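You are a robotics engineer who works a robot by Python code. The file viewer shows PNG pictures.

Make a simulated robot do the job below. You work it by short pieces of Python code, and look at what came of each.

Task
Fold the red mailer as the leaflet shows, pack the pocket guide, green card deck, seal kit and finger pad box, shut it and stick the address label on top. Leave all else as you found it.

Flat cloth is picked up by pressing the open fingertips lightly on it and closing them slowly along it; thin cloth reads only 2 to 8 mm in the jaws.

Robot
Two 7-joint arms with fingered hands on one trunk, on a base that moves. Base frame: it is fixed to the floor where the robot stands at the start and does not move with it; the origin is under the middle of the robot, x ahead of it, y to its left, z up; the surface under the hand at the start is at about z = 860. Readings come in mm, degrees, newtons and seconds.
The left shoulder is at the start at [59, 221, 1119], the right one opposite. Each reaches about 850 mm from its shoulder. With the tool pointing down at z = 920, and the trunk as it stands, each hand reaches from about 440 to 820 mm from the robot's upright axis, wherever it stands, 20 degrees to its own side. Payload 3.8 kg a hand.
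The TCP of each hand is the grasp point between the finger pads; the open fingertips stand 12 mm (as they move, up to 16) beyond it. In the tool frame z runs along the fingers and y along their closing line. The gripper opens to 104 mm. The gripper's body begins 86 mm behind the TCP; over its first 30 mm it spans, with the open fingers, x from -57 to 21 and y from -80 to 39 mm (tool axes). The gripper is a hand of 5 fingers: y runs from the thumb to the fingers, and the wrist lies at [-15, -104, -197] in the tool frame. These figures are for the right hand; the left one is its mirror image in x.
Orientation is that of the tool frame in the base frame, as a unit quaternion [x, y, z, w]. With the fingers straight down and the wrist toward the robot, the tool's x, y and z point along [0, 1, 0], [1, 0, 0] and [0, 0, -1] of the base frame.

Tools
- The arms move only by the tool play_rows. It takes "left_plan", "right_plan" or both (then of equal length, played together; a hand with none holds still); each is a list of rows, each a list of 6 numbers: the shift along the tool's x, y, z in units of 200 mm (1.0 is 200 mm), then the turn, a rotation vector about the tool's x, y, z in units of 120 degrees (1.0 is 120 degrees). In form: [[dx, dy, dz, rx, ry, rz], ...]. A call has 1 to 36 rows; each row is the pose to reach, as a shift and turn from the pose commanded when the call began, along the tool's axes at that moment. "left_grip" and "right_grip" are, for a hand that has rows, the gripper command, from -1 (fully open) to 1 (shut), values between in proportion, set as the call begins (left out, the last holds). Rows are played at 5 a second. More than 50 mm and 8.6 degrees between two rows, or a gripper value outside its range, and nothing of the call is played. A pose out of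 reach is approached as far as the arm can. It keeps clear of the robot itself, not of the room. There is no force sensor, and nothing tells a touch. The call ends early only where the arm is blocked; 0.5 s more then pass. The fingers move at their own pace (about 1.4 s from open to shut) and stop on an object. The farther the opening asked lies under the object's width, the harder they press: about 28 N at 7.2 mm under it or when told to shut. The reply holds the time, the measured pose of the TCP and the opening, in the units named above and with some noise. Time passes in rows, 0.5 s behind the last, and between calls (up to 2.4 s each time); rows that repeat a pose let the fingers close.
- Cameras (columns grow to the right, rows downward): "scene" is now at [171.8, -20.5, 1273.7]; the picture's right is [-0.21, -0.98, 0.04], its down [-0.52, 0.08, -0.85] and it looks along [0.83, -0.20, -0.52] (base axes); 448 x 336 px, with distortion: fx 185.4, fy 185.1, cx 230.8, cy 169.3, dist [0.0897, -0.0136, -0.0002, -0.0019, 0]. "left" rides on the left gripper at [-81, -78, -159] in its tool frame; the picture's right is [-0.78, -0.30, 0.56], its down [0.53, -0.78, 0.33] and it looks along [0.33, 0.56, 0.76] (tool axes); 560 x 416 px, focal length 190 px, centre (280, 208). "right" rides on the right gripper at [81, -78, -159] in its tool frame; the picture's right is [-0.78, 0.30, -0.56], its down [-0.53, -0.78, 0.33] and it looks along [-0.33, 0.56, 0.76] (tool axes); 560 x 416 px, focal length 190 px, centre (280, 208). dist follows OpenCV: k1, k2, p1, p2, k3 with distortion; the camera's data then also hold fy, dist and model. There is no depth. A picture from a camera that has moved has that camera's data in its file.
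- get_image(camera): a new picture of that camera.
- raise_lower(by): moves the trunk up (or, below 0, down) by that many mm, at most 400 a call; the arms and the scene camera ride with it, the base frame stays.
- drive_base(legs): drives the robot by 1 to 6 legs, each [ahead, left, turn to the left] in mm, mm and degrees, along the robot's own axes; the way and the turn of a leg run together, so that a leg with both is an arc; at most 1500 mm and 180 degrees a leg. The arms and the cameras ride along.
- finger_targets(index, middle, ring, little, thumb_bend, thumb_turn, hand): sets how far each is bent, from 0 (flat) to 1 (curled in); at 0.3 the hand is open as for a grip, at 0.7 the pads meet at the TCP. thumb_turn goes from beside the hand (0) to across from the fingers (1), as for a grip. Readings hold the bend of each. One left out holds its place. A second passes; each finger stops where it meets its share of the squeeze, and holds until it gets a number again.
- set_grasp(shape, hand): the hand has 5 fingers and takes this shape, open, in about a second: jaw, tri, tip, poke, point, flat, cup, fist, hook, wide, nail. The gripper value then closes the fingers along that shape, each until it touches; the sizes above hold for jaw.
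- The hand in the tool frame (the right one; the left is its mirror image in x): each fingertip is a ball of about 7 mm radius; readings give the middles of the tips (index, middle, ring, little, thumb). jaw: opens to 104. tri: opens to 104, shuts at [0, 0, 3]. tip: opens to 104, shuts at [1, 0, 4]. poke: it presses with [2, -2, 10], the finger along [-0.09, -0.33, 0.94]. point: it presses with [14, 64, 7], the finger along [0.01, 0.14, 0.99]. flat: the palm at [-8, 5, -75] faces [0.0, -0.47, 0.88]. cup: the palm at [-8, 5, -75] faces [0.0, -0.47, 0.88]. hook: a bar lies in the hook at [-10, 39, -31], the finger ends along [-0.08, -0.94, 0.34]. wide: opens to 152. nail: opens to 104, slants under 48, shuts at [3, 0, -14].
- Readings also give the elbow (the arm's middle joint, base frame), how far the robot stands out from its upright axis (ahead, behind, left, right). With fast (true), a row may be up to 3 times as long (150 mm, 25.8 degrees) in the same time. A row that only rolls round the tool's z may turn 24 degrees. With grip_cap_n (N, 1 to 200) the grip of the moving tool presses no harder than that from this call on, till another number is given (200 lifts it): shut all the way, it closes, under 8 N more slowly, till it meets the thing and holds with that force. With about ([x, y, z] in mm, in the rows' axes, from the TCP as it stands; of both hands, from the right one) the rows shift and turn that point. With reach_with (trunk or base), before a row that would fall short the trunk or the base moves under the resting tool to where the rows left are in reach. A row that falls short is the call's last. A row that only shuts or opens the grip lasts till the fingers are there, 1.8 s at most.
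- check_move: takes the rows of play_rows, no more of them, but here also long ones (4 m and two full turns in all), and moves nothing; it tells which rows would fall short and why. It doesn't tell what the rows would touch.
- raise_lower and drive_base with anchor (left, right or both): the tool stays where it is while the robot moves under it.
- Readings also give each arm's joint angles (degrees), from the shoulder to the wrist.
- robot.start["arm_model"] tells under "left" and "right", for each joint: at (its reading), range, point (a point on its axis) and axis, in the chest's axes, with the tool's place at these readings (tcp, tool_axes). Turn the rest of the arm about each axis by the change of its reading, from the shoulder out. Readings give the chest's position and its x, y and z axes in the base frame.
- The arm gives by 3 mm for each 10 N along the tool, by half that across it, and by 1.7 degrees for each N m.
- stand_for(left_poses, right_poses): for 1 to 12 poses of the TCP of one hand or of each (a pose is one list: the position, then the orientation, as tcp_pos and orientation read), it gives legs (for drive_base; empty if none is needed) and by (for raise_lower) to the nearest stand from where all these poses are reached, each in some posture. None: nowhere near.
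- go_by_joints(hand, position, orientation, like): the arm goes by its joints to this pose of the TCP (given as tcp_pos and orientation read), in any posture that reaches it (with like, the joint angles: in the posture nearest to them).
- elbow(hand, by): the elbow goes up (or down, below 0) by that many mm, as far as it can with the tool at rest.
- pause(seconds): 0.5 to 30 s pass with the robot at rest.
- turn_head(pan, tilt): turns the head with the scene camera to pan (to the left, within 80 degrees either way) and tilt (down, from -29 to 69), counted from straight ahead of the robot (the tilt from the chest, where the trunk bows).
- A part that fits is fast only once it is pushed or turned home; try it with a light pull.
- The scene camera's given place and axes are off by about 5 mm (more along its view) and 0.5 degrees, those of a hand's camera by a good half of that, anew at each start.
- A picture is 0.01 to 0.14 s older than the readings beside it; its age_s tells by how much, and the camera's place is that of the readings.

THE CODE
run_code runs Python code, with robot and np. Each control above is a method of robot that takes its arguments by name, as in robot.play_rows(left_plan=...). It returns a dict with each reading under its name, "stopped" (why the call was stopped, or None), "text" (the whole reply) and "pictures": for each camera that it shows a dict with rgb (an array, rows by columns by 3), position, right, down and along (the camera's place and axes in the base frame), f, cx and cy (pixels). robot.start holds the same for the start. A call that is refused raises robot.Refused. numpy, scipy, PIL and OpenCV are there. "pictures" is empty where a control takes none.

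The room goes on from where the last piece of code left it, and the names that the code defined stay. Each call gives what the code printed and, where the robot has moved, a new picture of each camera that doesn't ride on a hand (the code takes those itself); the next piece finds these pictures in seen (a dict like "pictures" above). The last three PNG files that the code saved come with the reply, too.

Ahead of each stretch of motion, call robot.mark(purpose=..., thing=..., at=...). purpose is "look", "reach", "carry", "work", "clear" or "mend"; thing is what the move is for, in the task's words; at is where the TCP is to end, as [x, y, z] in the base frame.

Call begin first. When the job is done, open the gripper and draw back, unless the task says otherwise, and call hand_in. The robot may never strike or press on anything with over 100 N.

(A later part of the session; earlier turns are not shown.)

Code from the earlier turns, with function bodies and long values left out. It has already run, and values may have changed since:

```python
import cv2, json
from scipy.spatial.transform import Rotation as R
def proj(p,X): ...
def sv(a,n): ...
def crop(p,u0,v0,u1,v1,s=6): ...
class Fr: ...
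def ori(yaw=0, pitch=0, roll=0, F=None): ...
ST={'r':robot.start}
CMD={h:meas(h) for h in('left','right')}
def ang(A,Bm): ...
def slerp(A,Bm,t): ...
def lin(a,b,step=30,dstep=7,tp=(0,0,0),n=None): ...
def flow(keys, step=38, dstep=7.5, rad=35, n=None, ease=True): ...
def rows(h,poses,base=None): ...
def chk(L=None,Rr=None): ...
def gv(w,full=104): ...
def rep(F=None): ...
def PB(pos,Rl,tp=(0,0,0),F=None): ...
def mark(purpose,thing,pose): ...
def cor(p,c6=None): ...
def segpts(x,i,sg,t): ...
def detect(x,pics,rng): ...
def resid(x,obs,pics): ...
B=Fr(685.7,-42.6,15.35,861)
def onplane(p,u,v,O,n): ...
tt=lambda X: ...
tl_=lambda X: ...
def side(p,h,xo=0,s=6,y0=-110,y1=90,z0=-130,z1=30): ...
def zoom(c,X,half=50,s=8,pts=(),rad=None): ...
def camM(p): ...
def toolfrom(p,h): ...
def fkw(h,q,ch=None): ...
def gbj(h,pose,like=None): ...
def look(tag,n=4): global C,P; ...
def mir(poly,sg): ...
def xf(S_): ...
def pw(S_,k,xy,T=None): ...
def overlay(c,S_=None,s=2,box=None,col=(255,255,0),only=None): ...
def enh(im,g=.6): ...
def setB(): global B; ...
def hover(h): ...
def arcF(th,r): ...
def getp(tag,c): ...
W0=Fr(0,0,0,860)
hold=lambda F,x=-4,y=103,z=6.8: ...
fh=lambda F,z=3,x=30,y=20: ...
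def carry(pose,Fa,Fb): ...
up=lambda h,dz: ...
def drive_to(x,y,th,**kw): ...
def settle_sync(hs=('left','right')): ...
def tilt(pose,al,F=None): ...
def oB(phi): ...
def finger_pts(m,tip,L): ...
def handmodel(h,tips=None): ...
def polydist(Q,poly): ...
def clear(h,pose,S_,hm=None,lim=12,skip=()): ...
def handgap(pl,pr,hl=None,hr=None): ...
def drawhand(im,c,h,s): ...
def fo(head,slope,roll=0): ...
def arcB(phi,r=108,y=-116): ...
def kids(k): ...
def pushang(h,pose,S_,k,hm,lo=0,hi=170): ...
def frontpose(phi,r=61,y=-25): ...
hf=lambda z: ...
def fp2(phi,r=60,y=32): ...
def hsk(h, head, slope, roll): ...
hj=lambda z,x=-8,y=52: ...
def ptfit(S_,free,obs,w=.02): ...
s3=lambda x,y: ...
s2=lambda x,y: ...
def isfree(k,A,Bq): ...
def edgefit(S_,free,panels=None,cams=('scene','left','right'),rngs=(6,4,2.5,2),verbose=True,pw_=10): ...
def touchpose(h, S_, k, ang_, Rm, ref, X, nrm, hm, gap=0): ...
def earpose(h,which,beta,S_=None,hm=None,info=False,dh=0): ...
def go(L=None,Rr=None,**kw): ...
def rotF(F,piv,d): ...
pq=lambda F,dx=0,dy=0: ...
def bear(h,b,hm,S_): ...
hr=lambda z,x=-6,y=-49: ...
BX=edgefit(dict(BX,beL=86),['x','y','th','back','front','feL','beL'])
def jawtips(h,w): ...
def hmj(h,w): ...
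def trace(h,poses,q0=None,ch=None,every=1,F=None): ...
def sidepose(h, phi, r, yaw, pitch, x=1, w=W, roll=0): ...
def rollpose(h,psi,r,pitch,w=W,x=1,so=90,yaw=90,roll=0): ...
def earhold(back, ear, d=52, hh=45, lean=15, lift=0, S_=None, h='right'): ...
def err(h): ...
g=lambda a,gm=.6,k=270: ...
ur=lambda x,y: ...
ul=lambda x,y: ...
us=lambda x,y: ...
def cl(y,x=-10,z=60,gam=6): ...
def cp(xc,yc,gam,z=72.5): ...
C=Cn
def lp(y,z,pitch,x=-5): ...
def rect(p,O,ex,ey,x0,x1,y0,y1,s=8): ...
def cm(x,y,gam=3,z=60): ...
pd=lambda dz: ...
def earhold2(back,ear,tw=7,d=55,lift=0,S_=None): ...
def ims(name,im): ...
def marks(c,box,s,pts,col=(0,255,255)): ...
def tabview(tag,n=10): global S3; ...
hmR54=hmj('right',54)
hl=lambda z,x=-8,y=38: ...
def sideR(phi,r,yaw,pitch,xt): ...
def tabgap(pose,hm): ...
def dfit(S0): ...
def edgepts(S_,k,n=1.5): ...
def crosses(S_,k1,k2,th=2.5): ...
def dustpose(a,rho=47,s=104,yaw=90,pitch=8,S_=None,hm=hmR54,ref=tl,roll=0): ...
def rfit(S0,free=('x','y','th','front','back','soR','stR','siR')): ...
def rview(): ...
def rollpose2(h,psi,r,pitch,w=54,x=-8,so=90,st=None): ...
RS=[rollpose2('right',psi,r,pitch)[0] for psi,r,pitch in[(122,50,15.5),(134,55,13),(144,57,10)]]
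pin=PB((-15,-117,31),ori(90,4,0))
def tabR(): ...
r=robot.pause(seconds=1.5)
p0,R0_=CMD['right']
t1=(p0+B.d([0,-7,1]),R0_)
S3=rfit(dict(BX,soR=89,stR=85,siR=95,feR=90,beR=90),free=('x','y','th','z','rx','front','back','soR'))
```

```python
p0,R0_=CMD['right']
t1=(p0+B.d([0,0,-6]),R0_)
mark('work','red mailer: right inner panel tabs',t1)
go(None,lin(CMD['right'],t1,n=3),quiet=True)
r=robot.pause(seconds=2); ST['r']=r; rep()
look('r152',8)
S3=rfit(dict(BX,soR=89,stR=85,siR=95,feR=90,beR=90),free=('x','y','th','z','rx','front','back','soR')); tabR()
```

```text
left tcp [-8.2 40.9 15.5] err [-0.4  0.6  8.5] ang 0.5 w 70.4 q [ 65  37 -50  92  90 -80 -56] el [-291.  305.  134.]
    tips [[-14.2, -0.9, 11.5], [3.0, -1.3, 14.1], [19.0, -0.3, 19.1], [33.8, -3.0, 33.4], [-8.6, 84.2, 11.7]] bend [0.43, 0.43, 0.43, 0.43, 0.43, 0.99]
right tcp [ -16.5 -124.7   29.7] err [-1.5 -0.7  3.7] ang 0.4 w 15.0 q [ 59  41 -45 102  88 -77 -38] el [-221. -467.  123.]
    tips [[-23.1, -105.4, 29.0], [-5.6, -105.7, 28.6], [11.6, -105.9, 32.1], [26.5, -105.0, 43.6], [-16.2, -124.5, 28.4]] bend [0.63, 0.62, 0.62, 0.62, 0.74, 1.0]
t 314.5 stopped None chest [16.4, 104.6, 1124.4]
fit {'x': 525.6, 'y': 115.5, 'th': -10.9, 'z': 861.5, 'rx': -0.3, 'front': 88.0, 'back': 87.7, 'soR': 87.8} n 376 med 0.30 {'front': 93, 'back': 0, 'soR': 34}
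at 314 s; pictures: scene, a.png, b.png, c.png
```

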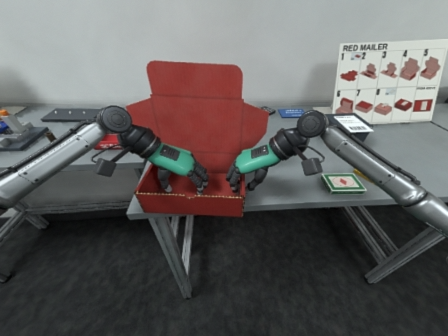

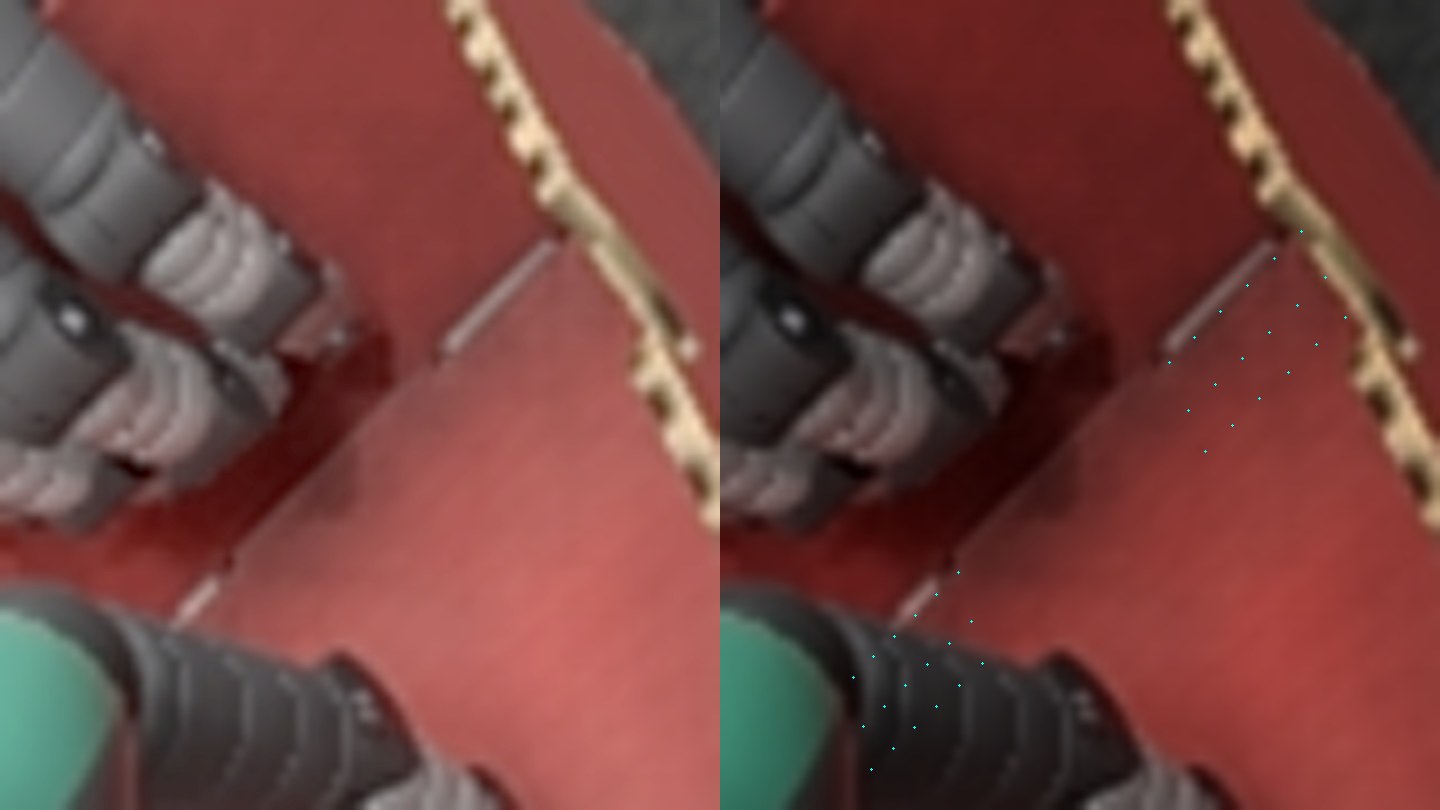

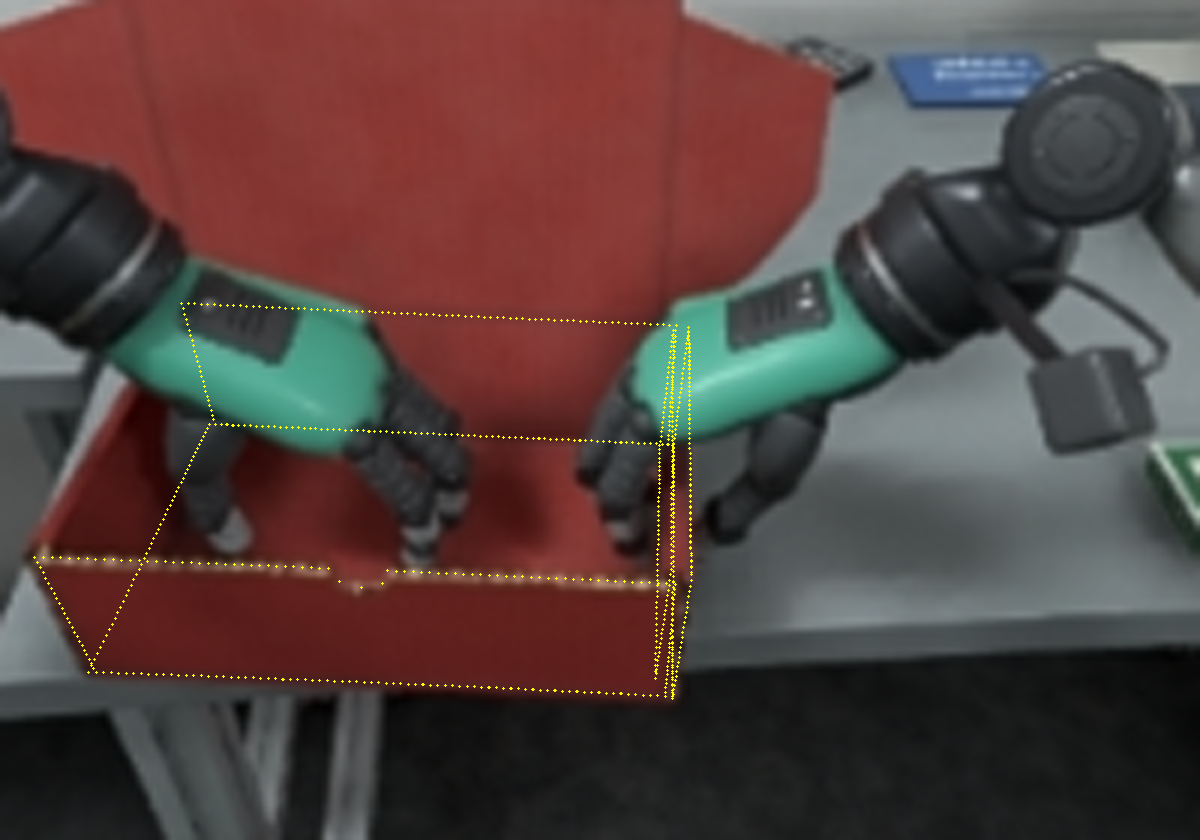

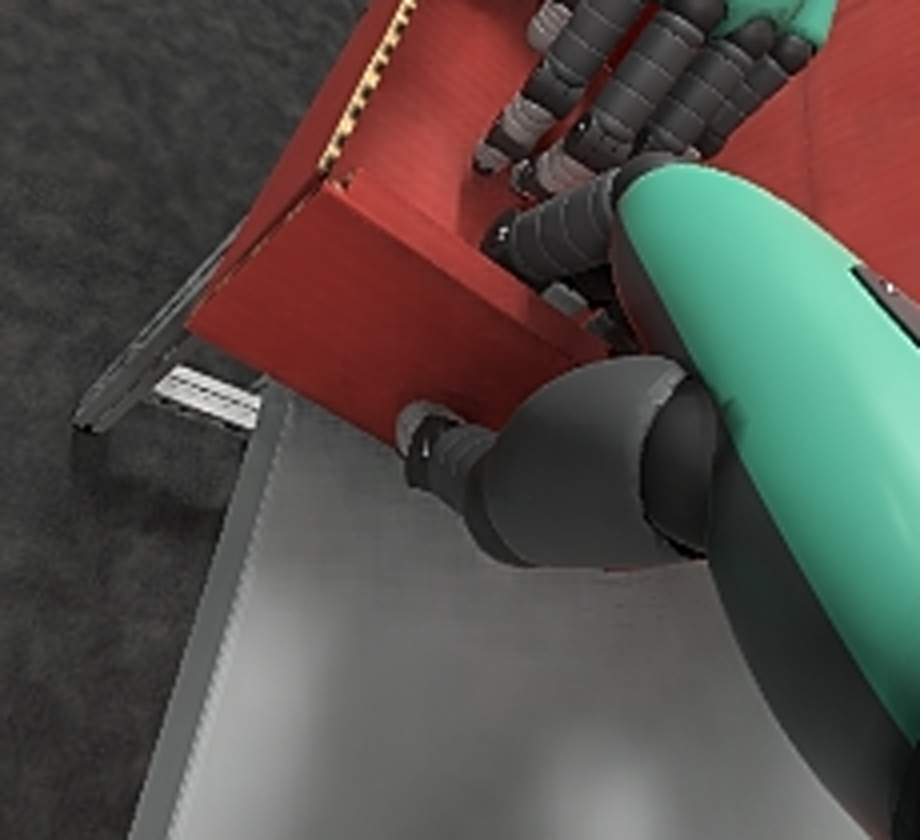

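```python
p0,R0_=CMD['right']
t1=(p0+B.d([0,10,6]),R0_)
mark('clear','red mailer: right side wall',t1)
go(None,[CMD['right']]*2+lin(CMD['right'],t1,n=2),rg=gv(54))
look('r153',8)
S3=rfit(dict(BX,soR=89,stR=85,siR=95,feR=90,beR=90),free=('x','y','th','z','rx','front','back','soR')); tabR()
```

```text
left tcp [-8.1 40.8 15.5] err [-0.3  0.5  8.5] ang 0.5 w 70.9 q [ 65  37 -50  92  90 -80 -56] el [-289.  305.  136.]
    tips [[-14.1, -0.9, 11.4], [3.0, -1.4, 14.0], [19.0, -0.4, 19.0], [33.8, -3.2, 33.3], [-8.4, 84.1, 11.7]] bend [0.43, 0.43, 0.43, 0.43, 0.42, 0.99]
right tcp [ -17.5 -114.    33.8] err [-2.5 -0.   1.8] ang 0.1 w 54.6 q [ 60  39 -45 101  87 -77 -37] el [-216. -460.  124.]
    tips [[-23.2, -80.0, 32.8], [-6.4, -79.3, 32.4], [10.2, -78.8, 36.0], [25.9, -78.1, 48.7], [-17.5, -148.4, 28.7]] bend [0.49, 0.49, 0.49, 0.49, 0.49, 1.0]
t 316.8 stopped None chest [16.8, 104.8, 1124.3]
fit {'x': 523.7, 'y': 115.8, 'th': -10.8, 'z': 861.8, 'rx': -0.3, 'front': 88.1, 'back': 87.1, 'soR': 87.9} n 379 med 0.40 {'front': 89, 'back': 1, 'soR': 32}
at 317 s; pictures: scene, a.png, b.png, c.png
```

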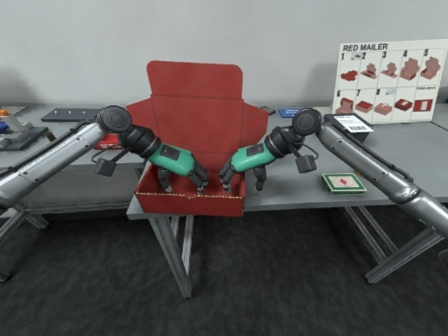

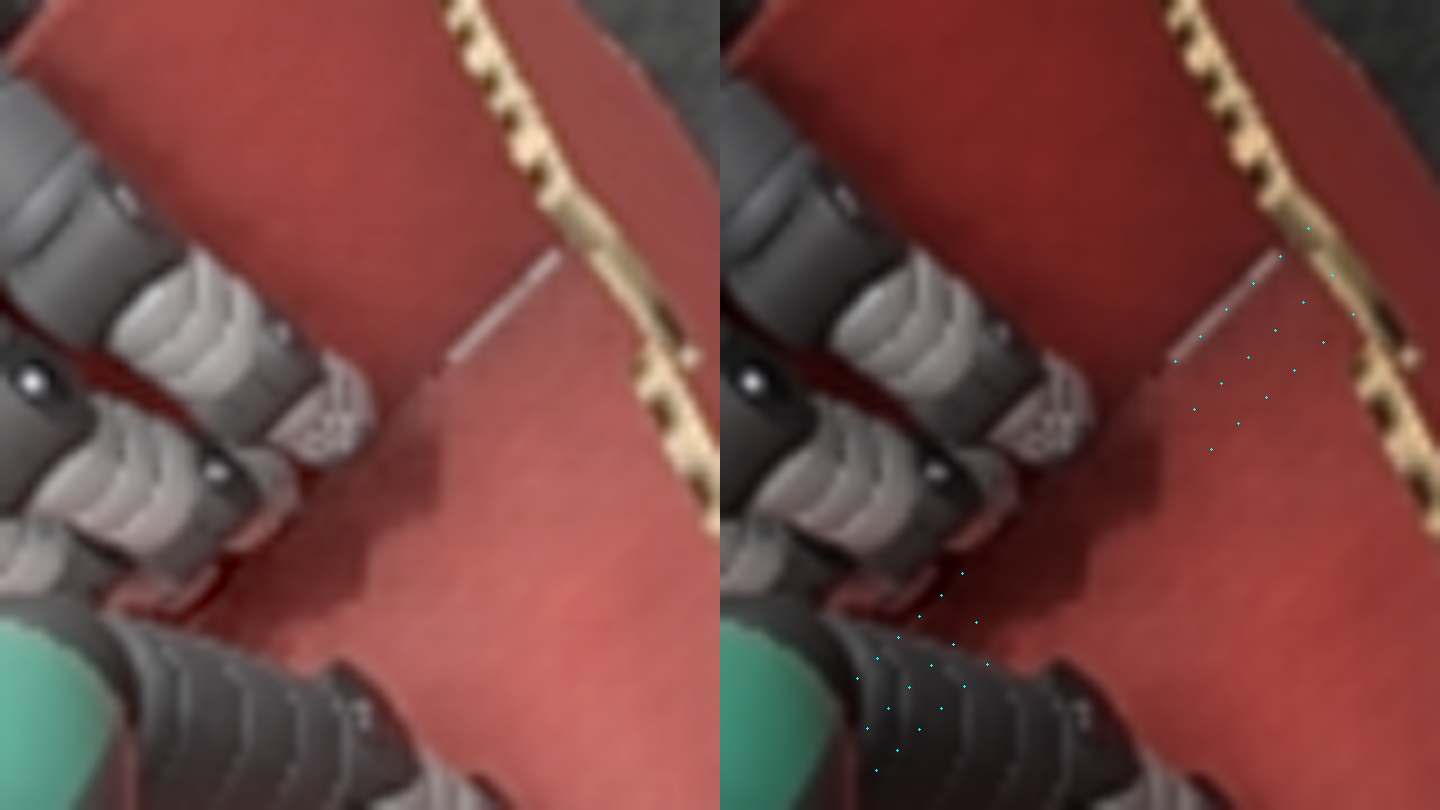

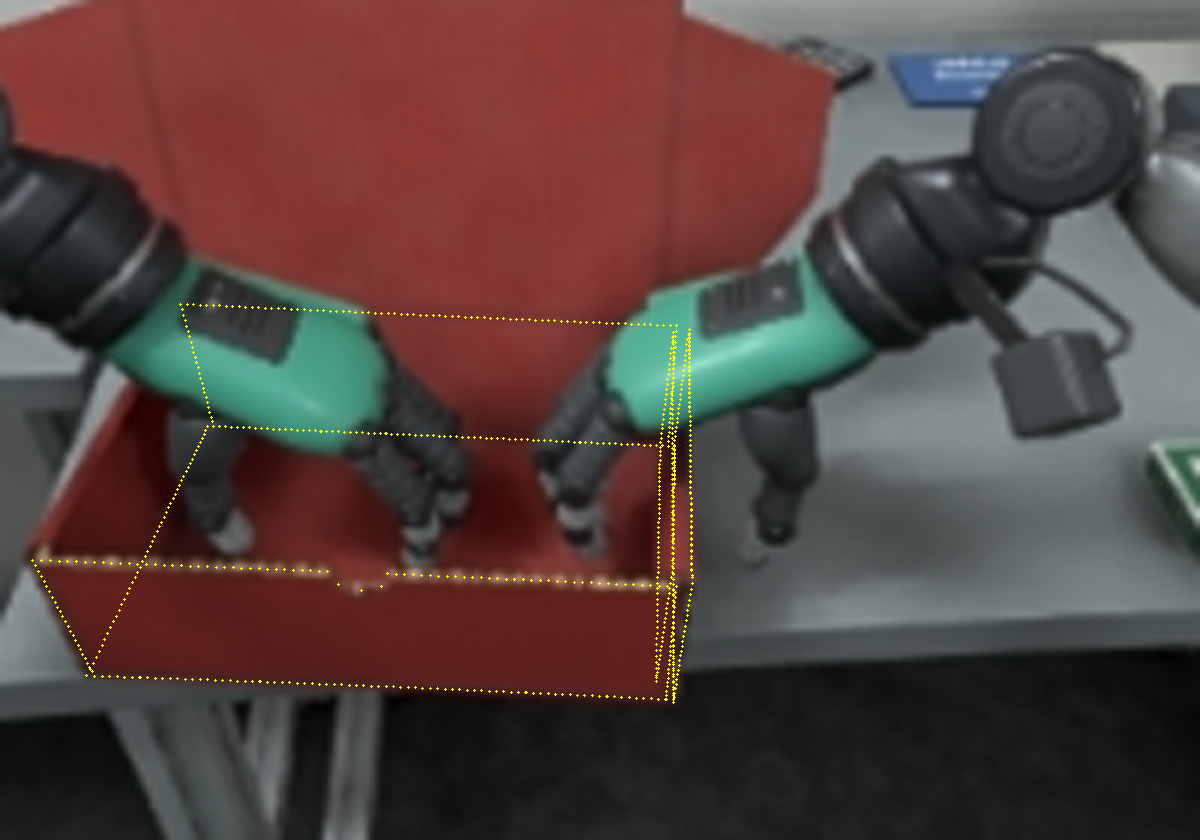

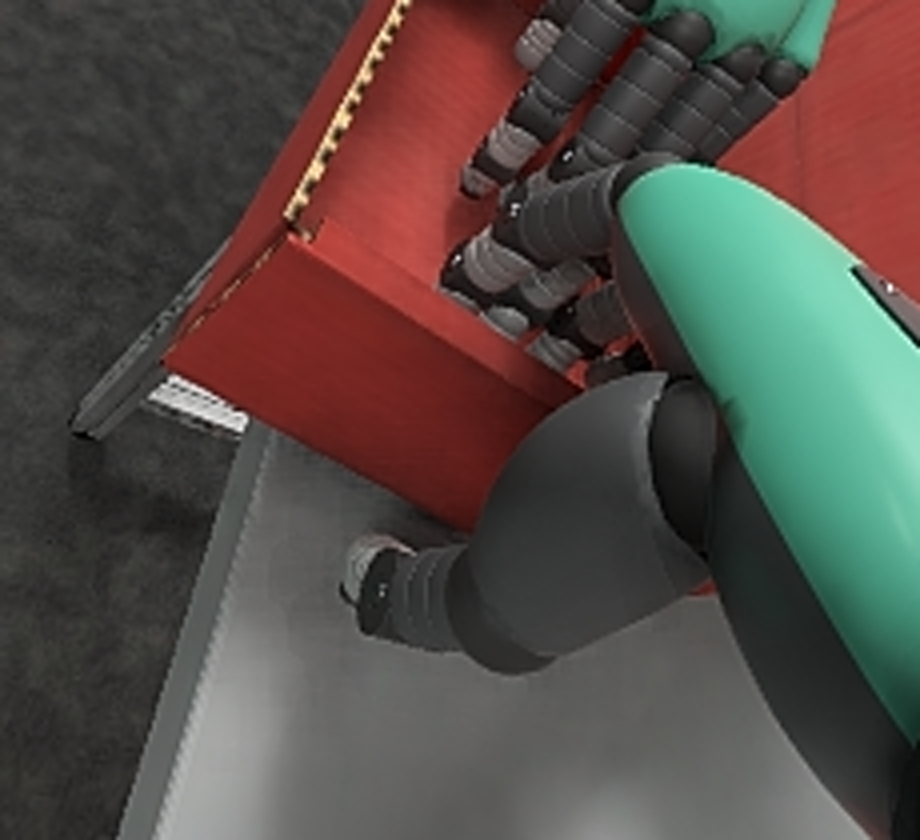

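```python
BX.update(x=524.2,y=115.6,th=-10.8,soR=89,stR=88,siR=93,feR=90,beR=90,front=88,back=87); setB()
def PW(p,Rm): return [float(x) for x in np.r_[p,R.from_matrix(Rm).as_quat()]]
for yl,pl in[(-62,0),(28,0),(0,10)]:
    r=robot.stand_for(left_poses=[PW([1005,-218,873],ori(yl,pl,0)),PW([1005,-218,960],ori(yl,pl,0))],right_poses=[PW([965,-333,871],ori(0,0,0)),PW([965,-333,960],ori(0,0,0))])
    print(yl,pl,r['text'] if r else r)
print({k:v for k,v in ST['r'].items() if k not in('pictures','text')})
am=robot.start['arm_model']['right']; print(am)
```

```text
-62 0 legs: [[375.0, -225.0, 0.0], [0.0, 0.0, -15.0]]
by: 0.0
28 0 legs: [[375.0, -375.0, 0.0]]
by: 0.0
0 10 legs: [[375.0, -300.0, 0.0]]
by: 0.0
{'stopped': None, 't': 316.8, 'left_tcp_pos': [523.2, 152.9, 875.5], 'left_orientation': [0.995, -0.093, 0.047, 0.008], 'left_grip_width': 70.9, 'left_shape': 'jaw', 'left_bend': [0.43, 0.43, 0.43, 0.43, 0.42, 0.99], 'left_fingertips': [[-6.5, 41.7, 3.8], [10.8, 42.2, 2.8], [27.2, 41.3, -0.6], [43.3, 44.2, -13.4], [-0.6, -43.3, 3.4]], 'left_joint angles': [65.4, 37.3, -50.5, 91.7, 90.3, -80.0, -55.7], 'left_elbow': [297.1, 465.0, 996.5], 'right_tcp_pos': [484.9, 2.6, 893.8], 'right_orientation': [0.095, 0.995, 0.035, 0.004], 'right_grip_width': 54.6, 'right_shape': 'jaw', 'right_bend': [0.49, 0.49, 0.49, 0.49, 0.49, 1.0], 'right_fingertips': [[5.7, 33.8, 3.4], [-11.1, 34.5, 3.9], [-27.7, 35.3, 0.3], [-43.4, 36.9, -12.3], [-0.1, -34.7, 2.7]], 'right_joint angles': [60.3, 39.2, -45.3, 101.1, 86.9, -77.2, -36.6], 'right_elbow': [225.0, -300.5, 983.7], "right joints allow a turn about the tool's z of": [190.0, -140.0], 'trunk travel left (down, up)': [-199.0, 257.0], 'robot x, y, heading': [-4.6, 109.4, -4.1], 'stands out': [582.0, 374.0, 460.0, 469.0], 'chest position': [16.8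, 104.8, 1124.3], 'chest axes': [[0.9827, -0.0697, -0.1716], [0.0708, 0.9975, 0.0002], [0.1712, -0.0123, 0.9852]], 'head pan, tilt': [-4.1, 32.1]}
{'at': [52.9, 114.96, -22.32, 124.95, 103.08, -63.79, 25.67], 'range': [[-66.0, 170.0], [-23.0, 147.0], [-147.0, 147.0], [2.0, 144.0], [-164.0, 164.0], [-115.0, 115.0], [-172.0, 172.0]], 'point': [[39.7, -152.0, 0.2], [39.7, -221.0, 0.2], [10.2, -300.4, 22.5], [-34.0, -490.5, 90.3], [63.8, -474.4, 135.7], [259.0, -387.9, 200.2], [299.2, -387.9, 162.6]], 'axis': [[0.0, -1.0, 0.0001], [-0.603, -0.0001, -0.7977], [-0.3366, -0.9066, 0.2545], [-0.4401, 0.3904, 0.8087], [0.8752, 0.3881, 0.2889], [0.2954, -0.9016, 0.3161], [0.7303, -0.0002, -0.6831]], 'slides': [False, False, False, False, False, False, False], 'tcp': [395.9, -372.9, 23.9], 'tool_axes': [[0.0005, 1.0, 0.0003], [0.9851, -0.0006, 0.1721], [0.1721, 0.0002, -0.9851]], 'A': [array([ 0., -1.,  0.]), array([-0.6, -0. , -0.8]), array([-0.3, -0.9,  0.3]), array([-0.4,  0.4,  0.8]), array([0.9, 0.4, 0.3]), array([ 0.3, -0.9,  0.3]), array([ 0.7, -0. , -0.7])], 'Pn': [array([  39.7, -152. ,    0.2]), array([  39.7, -221. ,    0.2]), array([  10.2, -300.4,   22.5]), array([ -34. , -490.5,   90.3]), array([  63.8, -474.4,  135.7]), array([ 259. , -387.9,  200.2]), array([ 299.2, -387.9,  162.6])], 'rg': array([[ -66.,  170.],
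       [ -23.,  147.],
       [-147.,  147.],
       [   2.,  144.],
       [-164.,  164.],
       [-115.,  115.],
       [-172.,  172.]])}
at 317 s; pictures: scene
```

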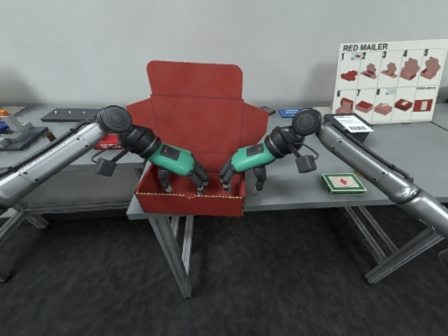

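```python
look('r154',4)
RB=Fr(-4.6,109.4,-4.1,0)
def gridim(c,pic=None,s=2):
    p=pic or C[c]; im=crop(p,0,0,560,416,s).copy(); im=g(im,.6)
    for z in range(300,1201,100):
        for x in range(-300,301,100):
            X=RB.w((x,0,z))
            if (X-p['position'])@p['along']>50:
                u,v=(proj(p,X[None])[0]+.5)*s
                if 0<=u<560*s and 0<=v<416*s:
                    cv2.circle(im,(int(u),int(v)),3,(0,255,255),-1); cv2.putText(im,'%d,%d'%(x//100,z//100),(int(u)+3,int(v)),0,.4,(255,255,0),1)
    return im
sv(gridim('left'),'a.png'); sv(gridim('right'),'b.png')
sv(crop(C['scene'],240,80,448,210,6),'c.png')
```

```text
at 317 s; pictures: a.png, b.png, c.png
```

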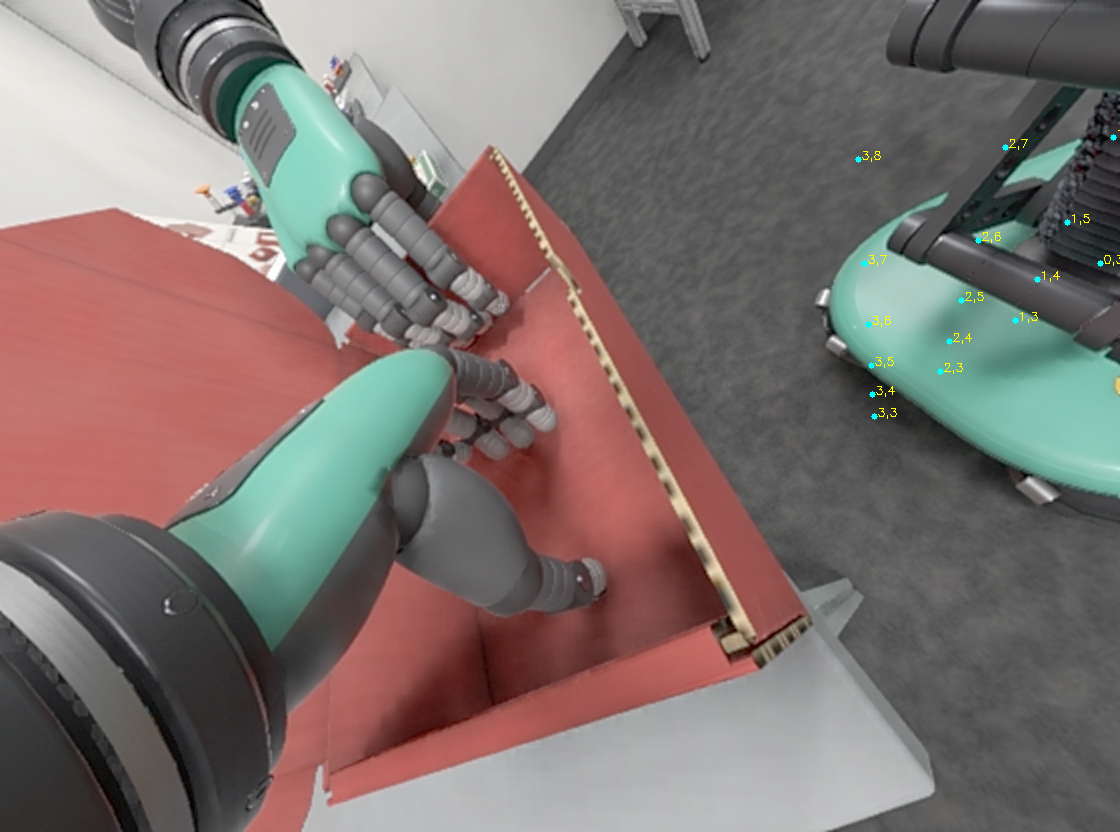

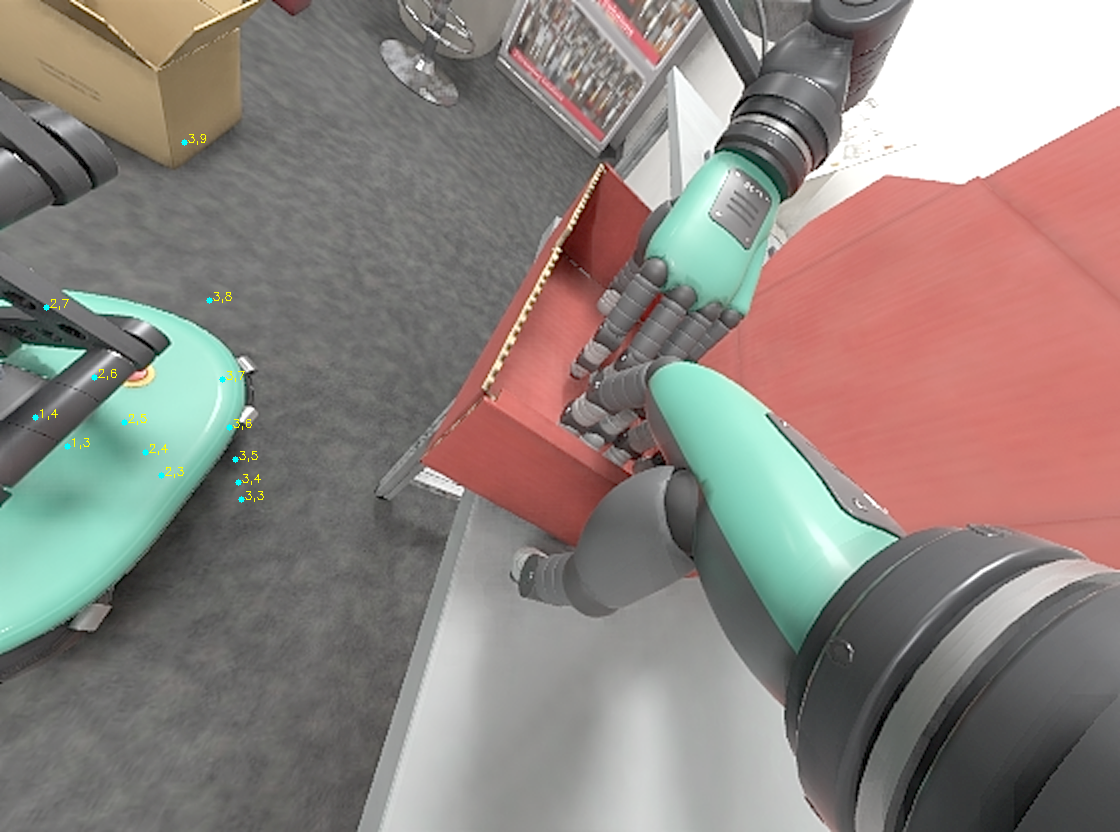

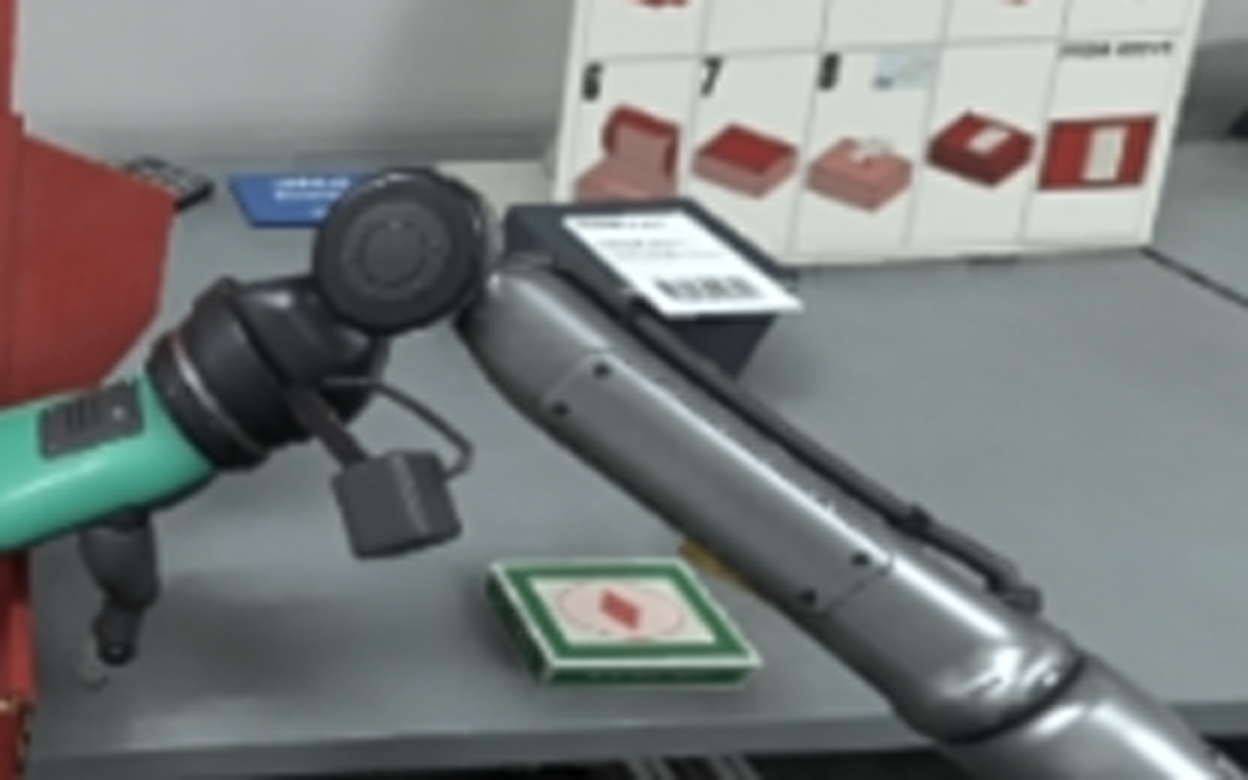

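```python
def symtri(uvl,uvr):
    out=[]
    for c,uv,sg in(('left',uvl,1),('right',uvr,-1)):
        p=C[c]; d=p['along']+p['right']*(uv[0]/2-p['cx'])/p['f']+p['down']*(uv[1]/2-p['cy'])/p['f']
        o=RB.l(p['position']); d=d@RB.R; o=o*[1,sg,1]; d=d*[1,sg,1]; out.append((o,d/np.linalg.norm(d)))
    (o1,d1),(o2,d2)=out; t=np.linalg.lstsq(np.c_[d1,-d2],o2-o1,rcond=None)[0]
    return o1+d1*t[0],o2+d2*t[1]
print(symtri((890,50),(115,172))); print(symtri((890,243),(168,342)))
for c,uv,Y in(('left',(890,50),-1),('right',(115,172),1),('left',(890,243),-1),('right',(168,342),1)):
    p=C[c]; d=p['along']+p['right']*(uv[0]/2-p['cx'])/p['f']+p['down']*(uv[1]/2-p['cy'])/p['f']; o=RB.l(p['position']); d=d@RB.R
    print(c,[(o+d*(Y*yy-o[1])/d[1]).round().tolist() for yy in(80,110,140)])
```

```text
(array([ 186.2, -101.5,  739.1]), array([181.9, -97.1, 738.7]))
(array([ 173. , -111.8,  483.3]), array([ 169.7, -108.1,  483.1]))
left [[206.0, -80.0, 761.0], [178.0, -110.0, 730.0], [150.0, -140.0, 699.0]]
right [[198.0, 80.0, 760.0], [170.0, 110.0, 722.0], [143.0, 140.0, 684.0]]
left [[203.0, -80.0, 544.0], [175.0, -110.0, 487.0], [146.0, -140.0, 429.0]]
right [[196.0, 80.0, 546.0], [168.0, 110.0, 479.0], [140.0, 140.0, 412.0]]
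at 317 s; pictures: none, as the robot has not moved
```

```python
hmL70=handmodel('left')
F0=B; F1=Fr(620,42,0,860)
pl=F0.l(CMD['left'][0]); Rl=F0.R.T@CMD['left'][1]; print(pl)
pl[2]=10.5
L0=PB(pl,Rl,F=F0); L1=PB(pl,Rl,F=F1)
Rup=(CMD['right'][0]+B.d([-6,0,75]),CMD['right'][1])
Rtr=(np.array([478.,-185,1000]),ori(-8,8,0))
Rp=flow([CMD['right'],Rup,Rtr],step=34,dstep=7.5,rad=22)
Lp=[CMD['left'],CMD['left'],L0,L0]+flow([L0,L1],n=max(8,len(Rp)-4))
print(len(Rp),len(Lp))
for i,(a,b) in enumerate(zip(Lp,Rp)):
    t=np.linalg.norm(a[0]-L0[0])/np.linalg.norm(L1[0]-L0[0]) if i>3 else 0
    S_=dict(BX,x=BX['x']+t*(620-BX['x']),y=BX['y']+t*(42-BX['y']),th=BX['th']*(1-t))
    print(i,b[0].round(),clear('right',b,S_,hmR54,14),handgap(a,b,hmL70,hmR54))
chk(Lp,Rp)
```

```text
[-7.7 35.9  7. ]
16 16
0 [486.   2. 906.] {} ('middle1', 'middle2', 34)
1 [484.   3. 933.] {} ('middle1', 'middle2', 46)
2 [482.  -0. 964.] {} ('middle1', 'middle2', 64)
3 [481. -15. 970.] {} ('middle1', 'middle2', 82)
4 [481. -30. 973.] {} ('middle1', 'middle2', 96)
5 [481. -45. 975.] {} ('middle1', 'index3', 108)
6 [480. -60. 978.] {} ('middle1', 'index3', 119)
7 [480. -75. 981.] {} ('middle1', 'index3', 131)
8 [480. -90. 983.] {} ('middle1', 'index3', 143)
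9 [ 479. -105.  986.] {} ('middle1', 'index3', 156)
10 [ 479. -120.  989.] {} ('middle1', 'index3', 169)
11 [ 479. -135.  991.] {} ('middle1', 'index3', 183)
12 [ 479. -150.  994.] {} ('middle1', 'index3', 198)
13 [ 478. -165.  997.] {} ('middle1', 'index3', 212)
14 [ 478. -178.  999.] {} ('middle1', 'index3', 225)
15 [ 478. -185. 1000.] {} ('middle1', 'index3', 232)
CHECK every row is in reach
left fingertips at the last pose, as now bent (base frame): [[606.0, 36.0, 868.0], [623.0, 36.0, 870.0], [640.0, 36.0, 875.0], [654.0, 34.0, 889.0], [612.0, 121.0, 868.0]]
right fingertips at the last pose, as now bent (base frame): [[511.0, -183.0, 1002.0], [509.0, -200.0, 1002.0], [507.0, -217.0, 1006.0], [505.0, -232.0, 1018.0], [443.0, -180.0, 993.0]]
at 317 s; pictures: scene
```

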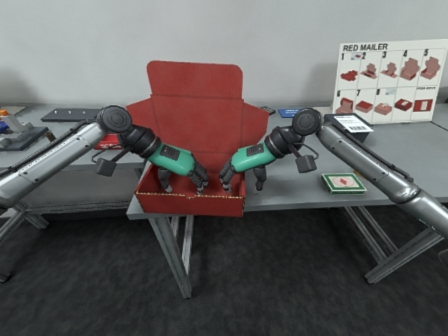

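```python
mark('carry','red mailer',L1)
go(Lp,Rp)
BX.update(x=620,y=42,th=0); 
look('r155',6)
S3=edgefit(BX,['x','y','th','front','back','lid','soR','soL','duR','duL'],panels=['base','front','back','lid','tuck','soL','soR','duL','duR'],rngs=(10,6,3,2),pw_=8)
sv(overlay('scene',S3,5,(130,50,350,240),only=['base','lid','tuck','duR','duL','front','soR','back']),'a.png'); sv(crop(C['right'],0,0,560,416,2),'b.png'); sv(crop(C['left'],0,0,560,416,2),'c.png')
```

```text
left tcp [ 92.  -21.5  14.2] err [-1.7 -1.   3.7] ang 0.1 w 68.7 q [ 75  18 -54  64  82 -75 -53] el [-227.  216.  156.]
    tips [[93.8, -63.7, 10.2], [110.8, -60.9, 12.7], [126.3, -57.0, 17.5], [139.6, -55.0, 30.3], [83.4, 21.5, 10.6]] bend [0.43, 0.43, 0.43, 0.44, 0.43, 0.99]
right tcp [   9.5 -304.4  142. ] err [-1.4 -0.5  2. ] ang 0.2 w 54.6 q [ 59  70 -33 130  54 -84  52] el [-299. -578.  202.]
    tips [[43.1, -297.1, 143.4], [44.7, -313.8, 143.0], [45.8, -330.4, 146.7], [46.3, -346.1, 159.3], [-24.4, -306.1, 134.4]] bend [0.49, 0.49, 0.49, 0.49, 0.49, 1.0]
t 320.6 stopped None chest [16.2, 105.5, 1124.5]
fit {'x': 581.8, 'y': 66.6, 'th': -2.7, 'front': 87.9, 'back': 86.6, 'lid': -3.0, 'soR': 90.1, 'soL': 89.4, 'duR': -5.0, 'duL': 0.9} n 362 med 0.30 {'front': 87, 'back': 14, 'lid': 6, 'soL': 27, 'soR': 73, 'duL': 3, 'duR': 55}
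at 321 s; pictures: scene, a.png, b.png, c.png
```

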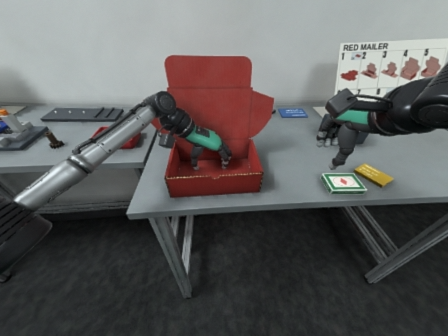

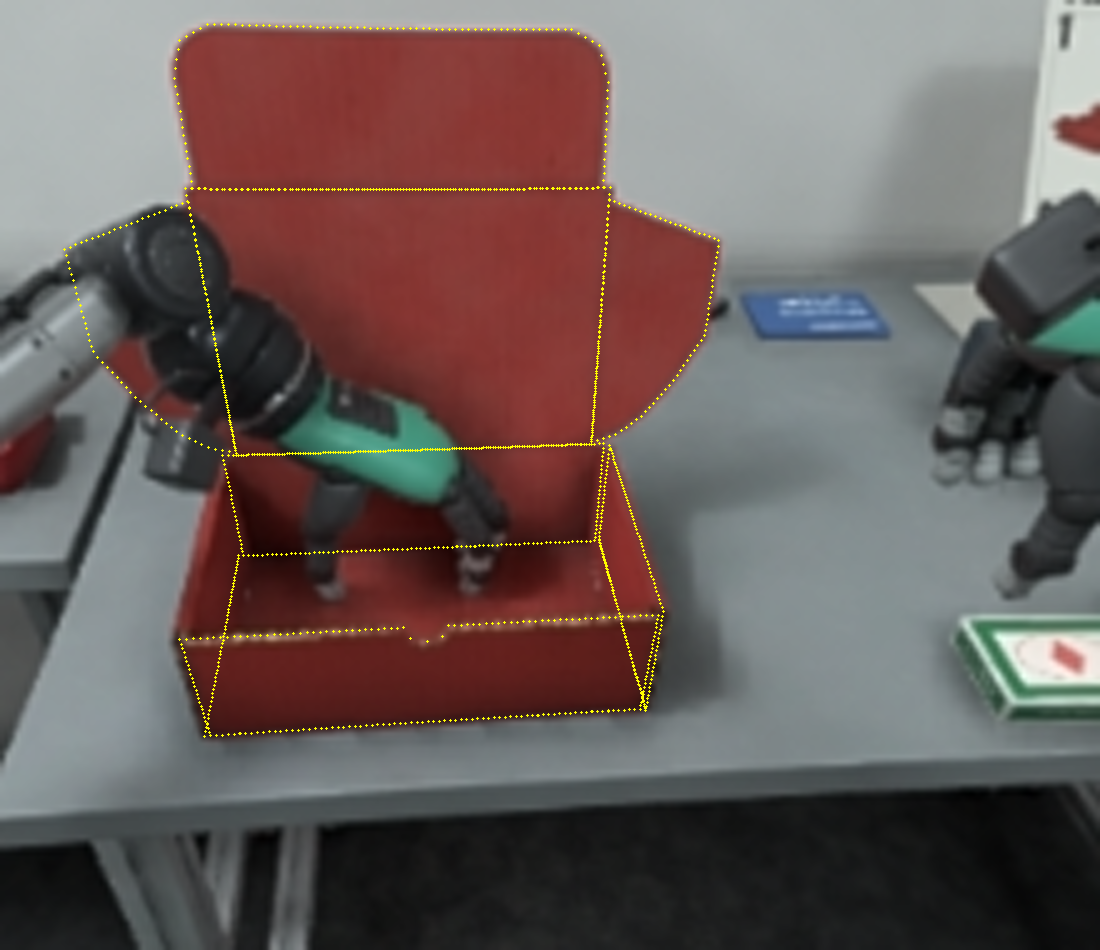

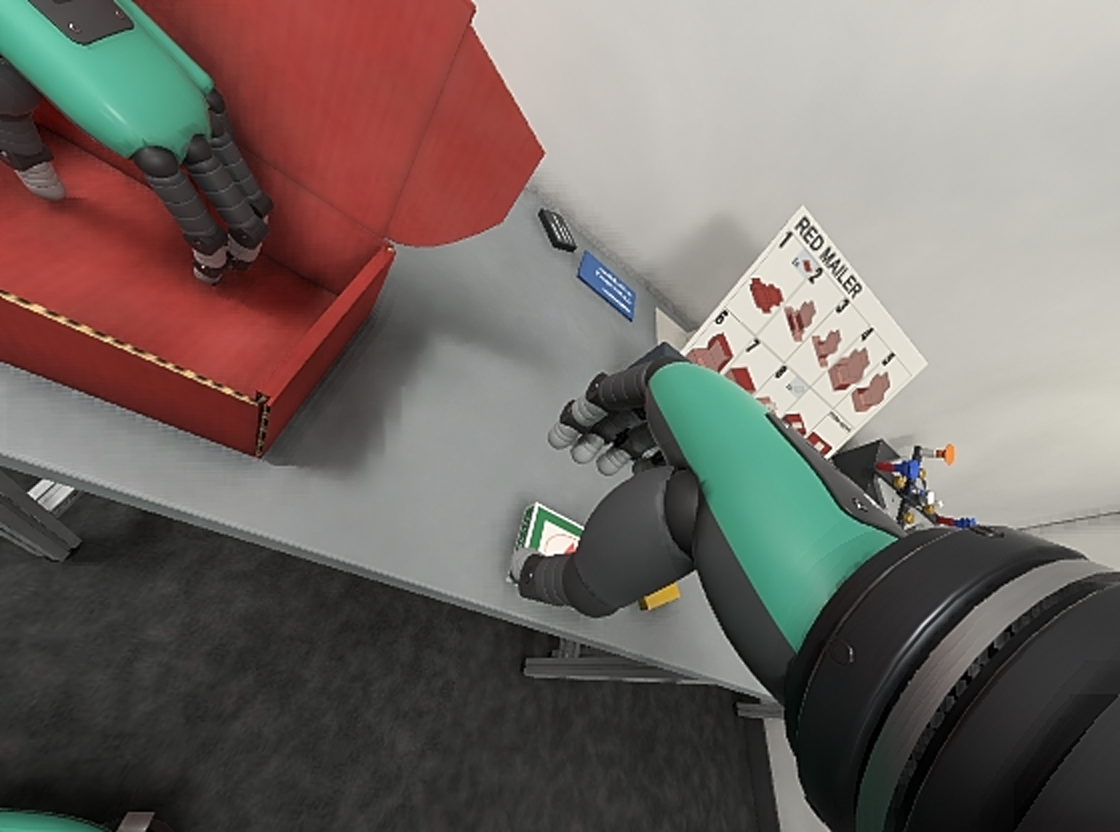

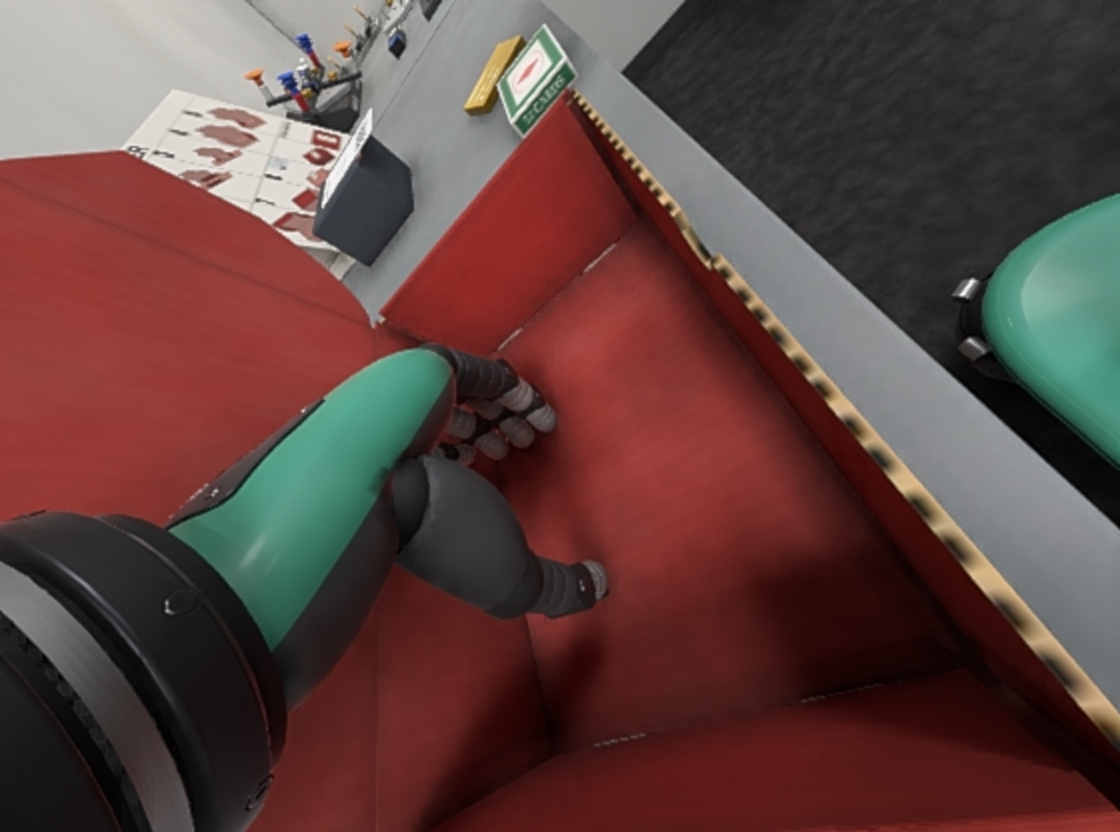

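```python
BX.update({k:S3[k] for k in('x','y','th','lid','duR','duL')}); BX.update(soL=89.5,soR=89.5); setB()
Lk1=(CMD['left'][0]+B.d([-22,0,30]),CMD['left'][1]); Lk2=(CMD['left'][0]+B.d([-45,10,112]),CMD['left'][1])
Lpark=(np.array([385.,455,1000]),ori(-65,8,0))
Lp=flow([CMD['left'],Lk1,Lk2,Lpark],step=44,rad=30)
print([clear('left',p,BX,hmL70,8) for p in Lp])
mark('clear','red mailer',Lpark)
go(Lp,None,quiet=True)
def drive2(x,y,th):
    x0,y0,h0=ST['r']['robot x, y, heading']; F0=Fr(x0,y0,h0,0)
    r=drive_to(x,y,th); x1,y1,h1=r['robot x, y, heading']; F1=Fr(x1,y1,h1,0)
    for h in('left','right'):
        CMD[h]=(F1.w(F0.l(CMD[h][0])),F1.R@F0.R.T@CMD[h][1])
    rep(W0 if isinstance(W0,Fr) else None); return r
robot.mark(purpose='reach',thing='pocket guide',at=[750,-325,1000])
drive2(215,-140,8)
look('r156',6)
sv(crop(C['scene'],0,0,448,336,3),'a.png'); sv(crop(C['right'],0,0,560,416,2),'b.png')
```

```text
[{}, {}, {}, {}, {}, {}, {}, {}, {}, {}, {}, {}, {}, {}]
[220.1, -139.4, 7.7] None
left tcp [529.9 279.7 140.2] err [-0.9  1.1  0.2] ang 0.3 w 70.0 q [ 58 118 -50 116 150 -63 -70] el [139. 342. 354.]
    tips [[549.8, 242.4, 142.1], [563.9, 252.5, 143.2], [576.2, 263.4, 146.5], [587.0, 272.7, 159.1], [504.8, 313.2, 131.7]] bend [0.43, 0.43, 0.43, 0.44, 0.43, 0.99]
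right tcp [ 752.6 -326.4  140.7] err [-0.1  2.5  0.7] ang 0.3 w 54.6 q [ 59  70 -33 130  54 -84  52] el [ 449. -603.  203.]
    tips [[786.1, -318.3, 142.0], [788.0, -335.0, 141.5], [789.5, -351.6, 145.2], [790.5, -367.3, 157.8], [718.7, -328.9, 133.3]] bend [0.49, 0.49, 0.49, 0.49, 0.49, 1.0]
t 326.6 stopped None chest [242.8, -137.8, 1124.9]
at 327 s; pictures: scene, a.png, b.png
```

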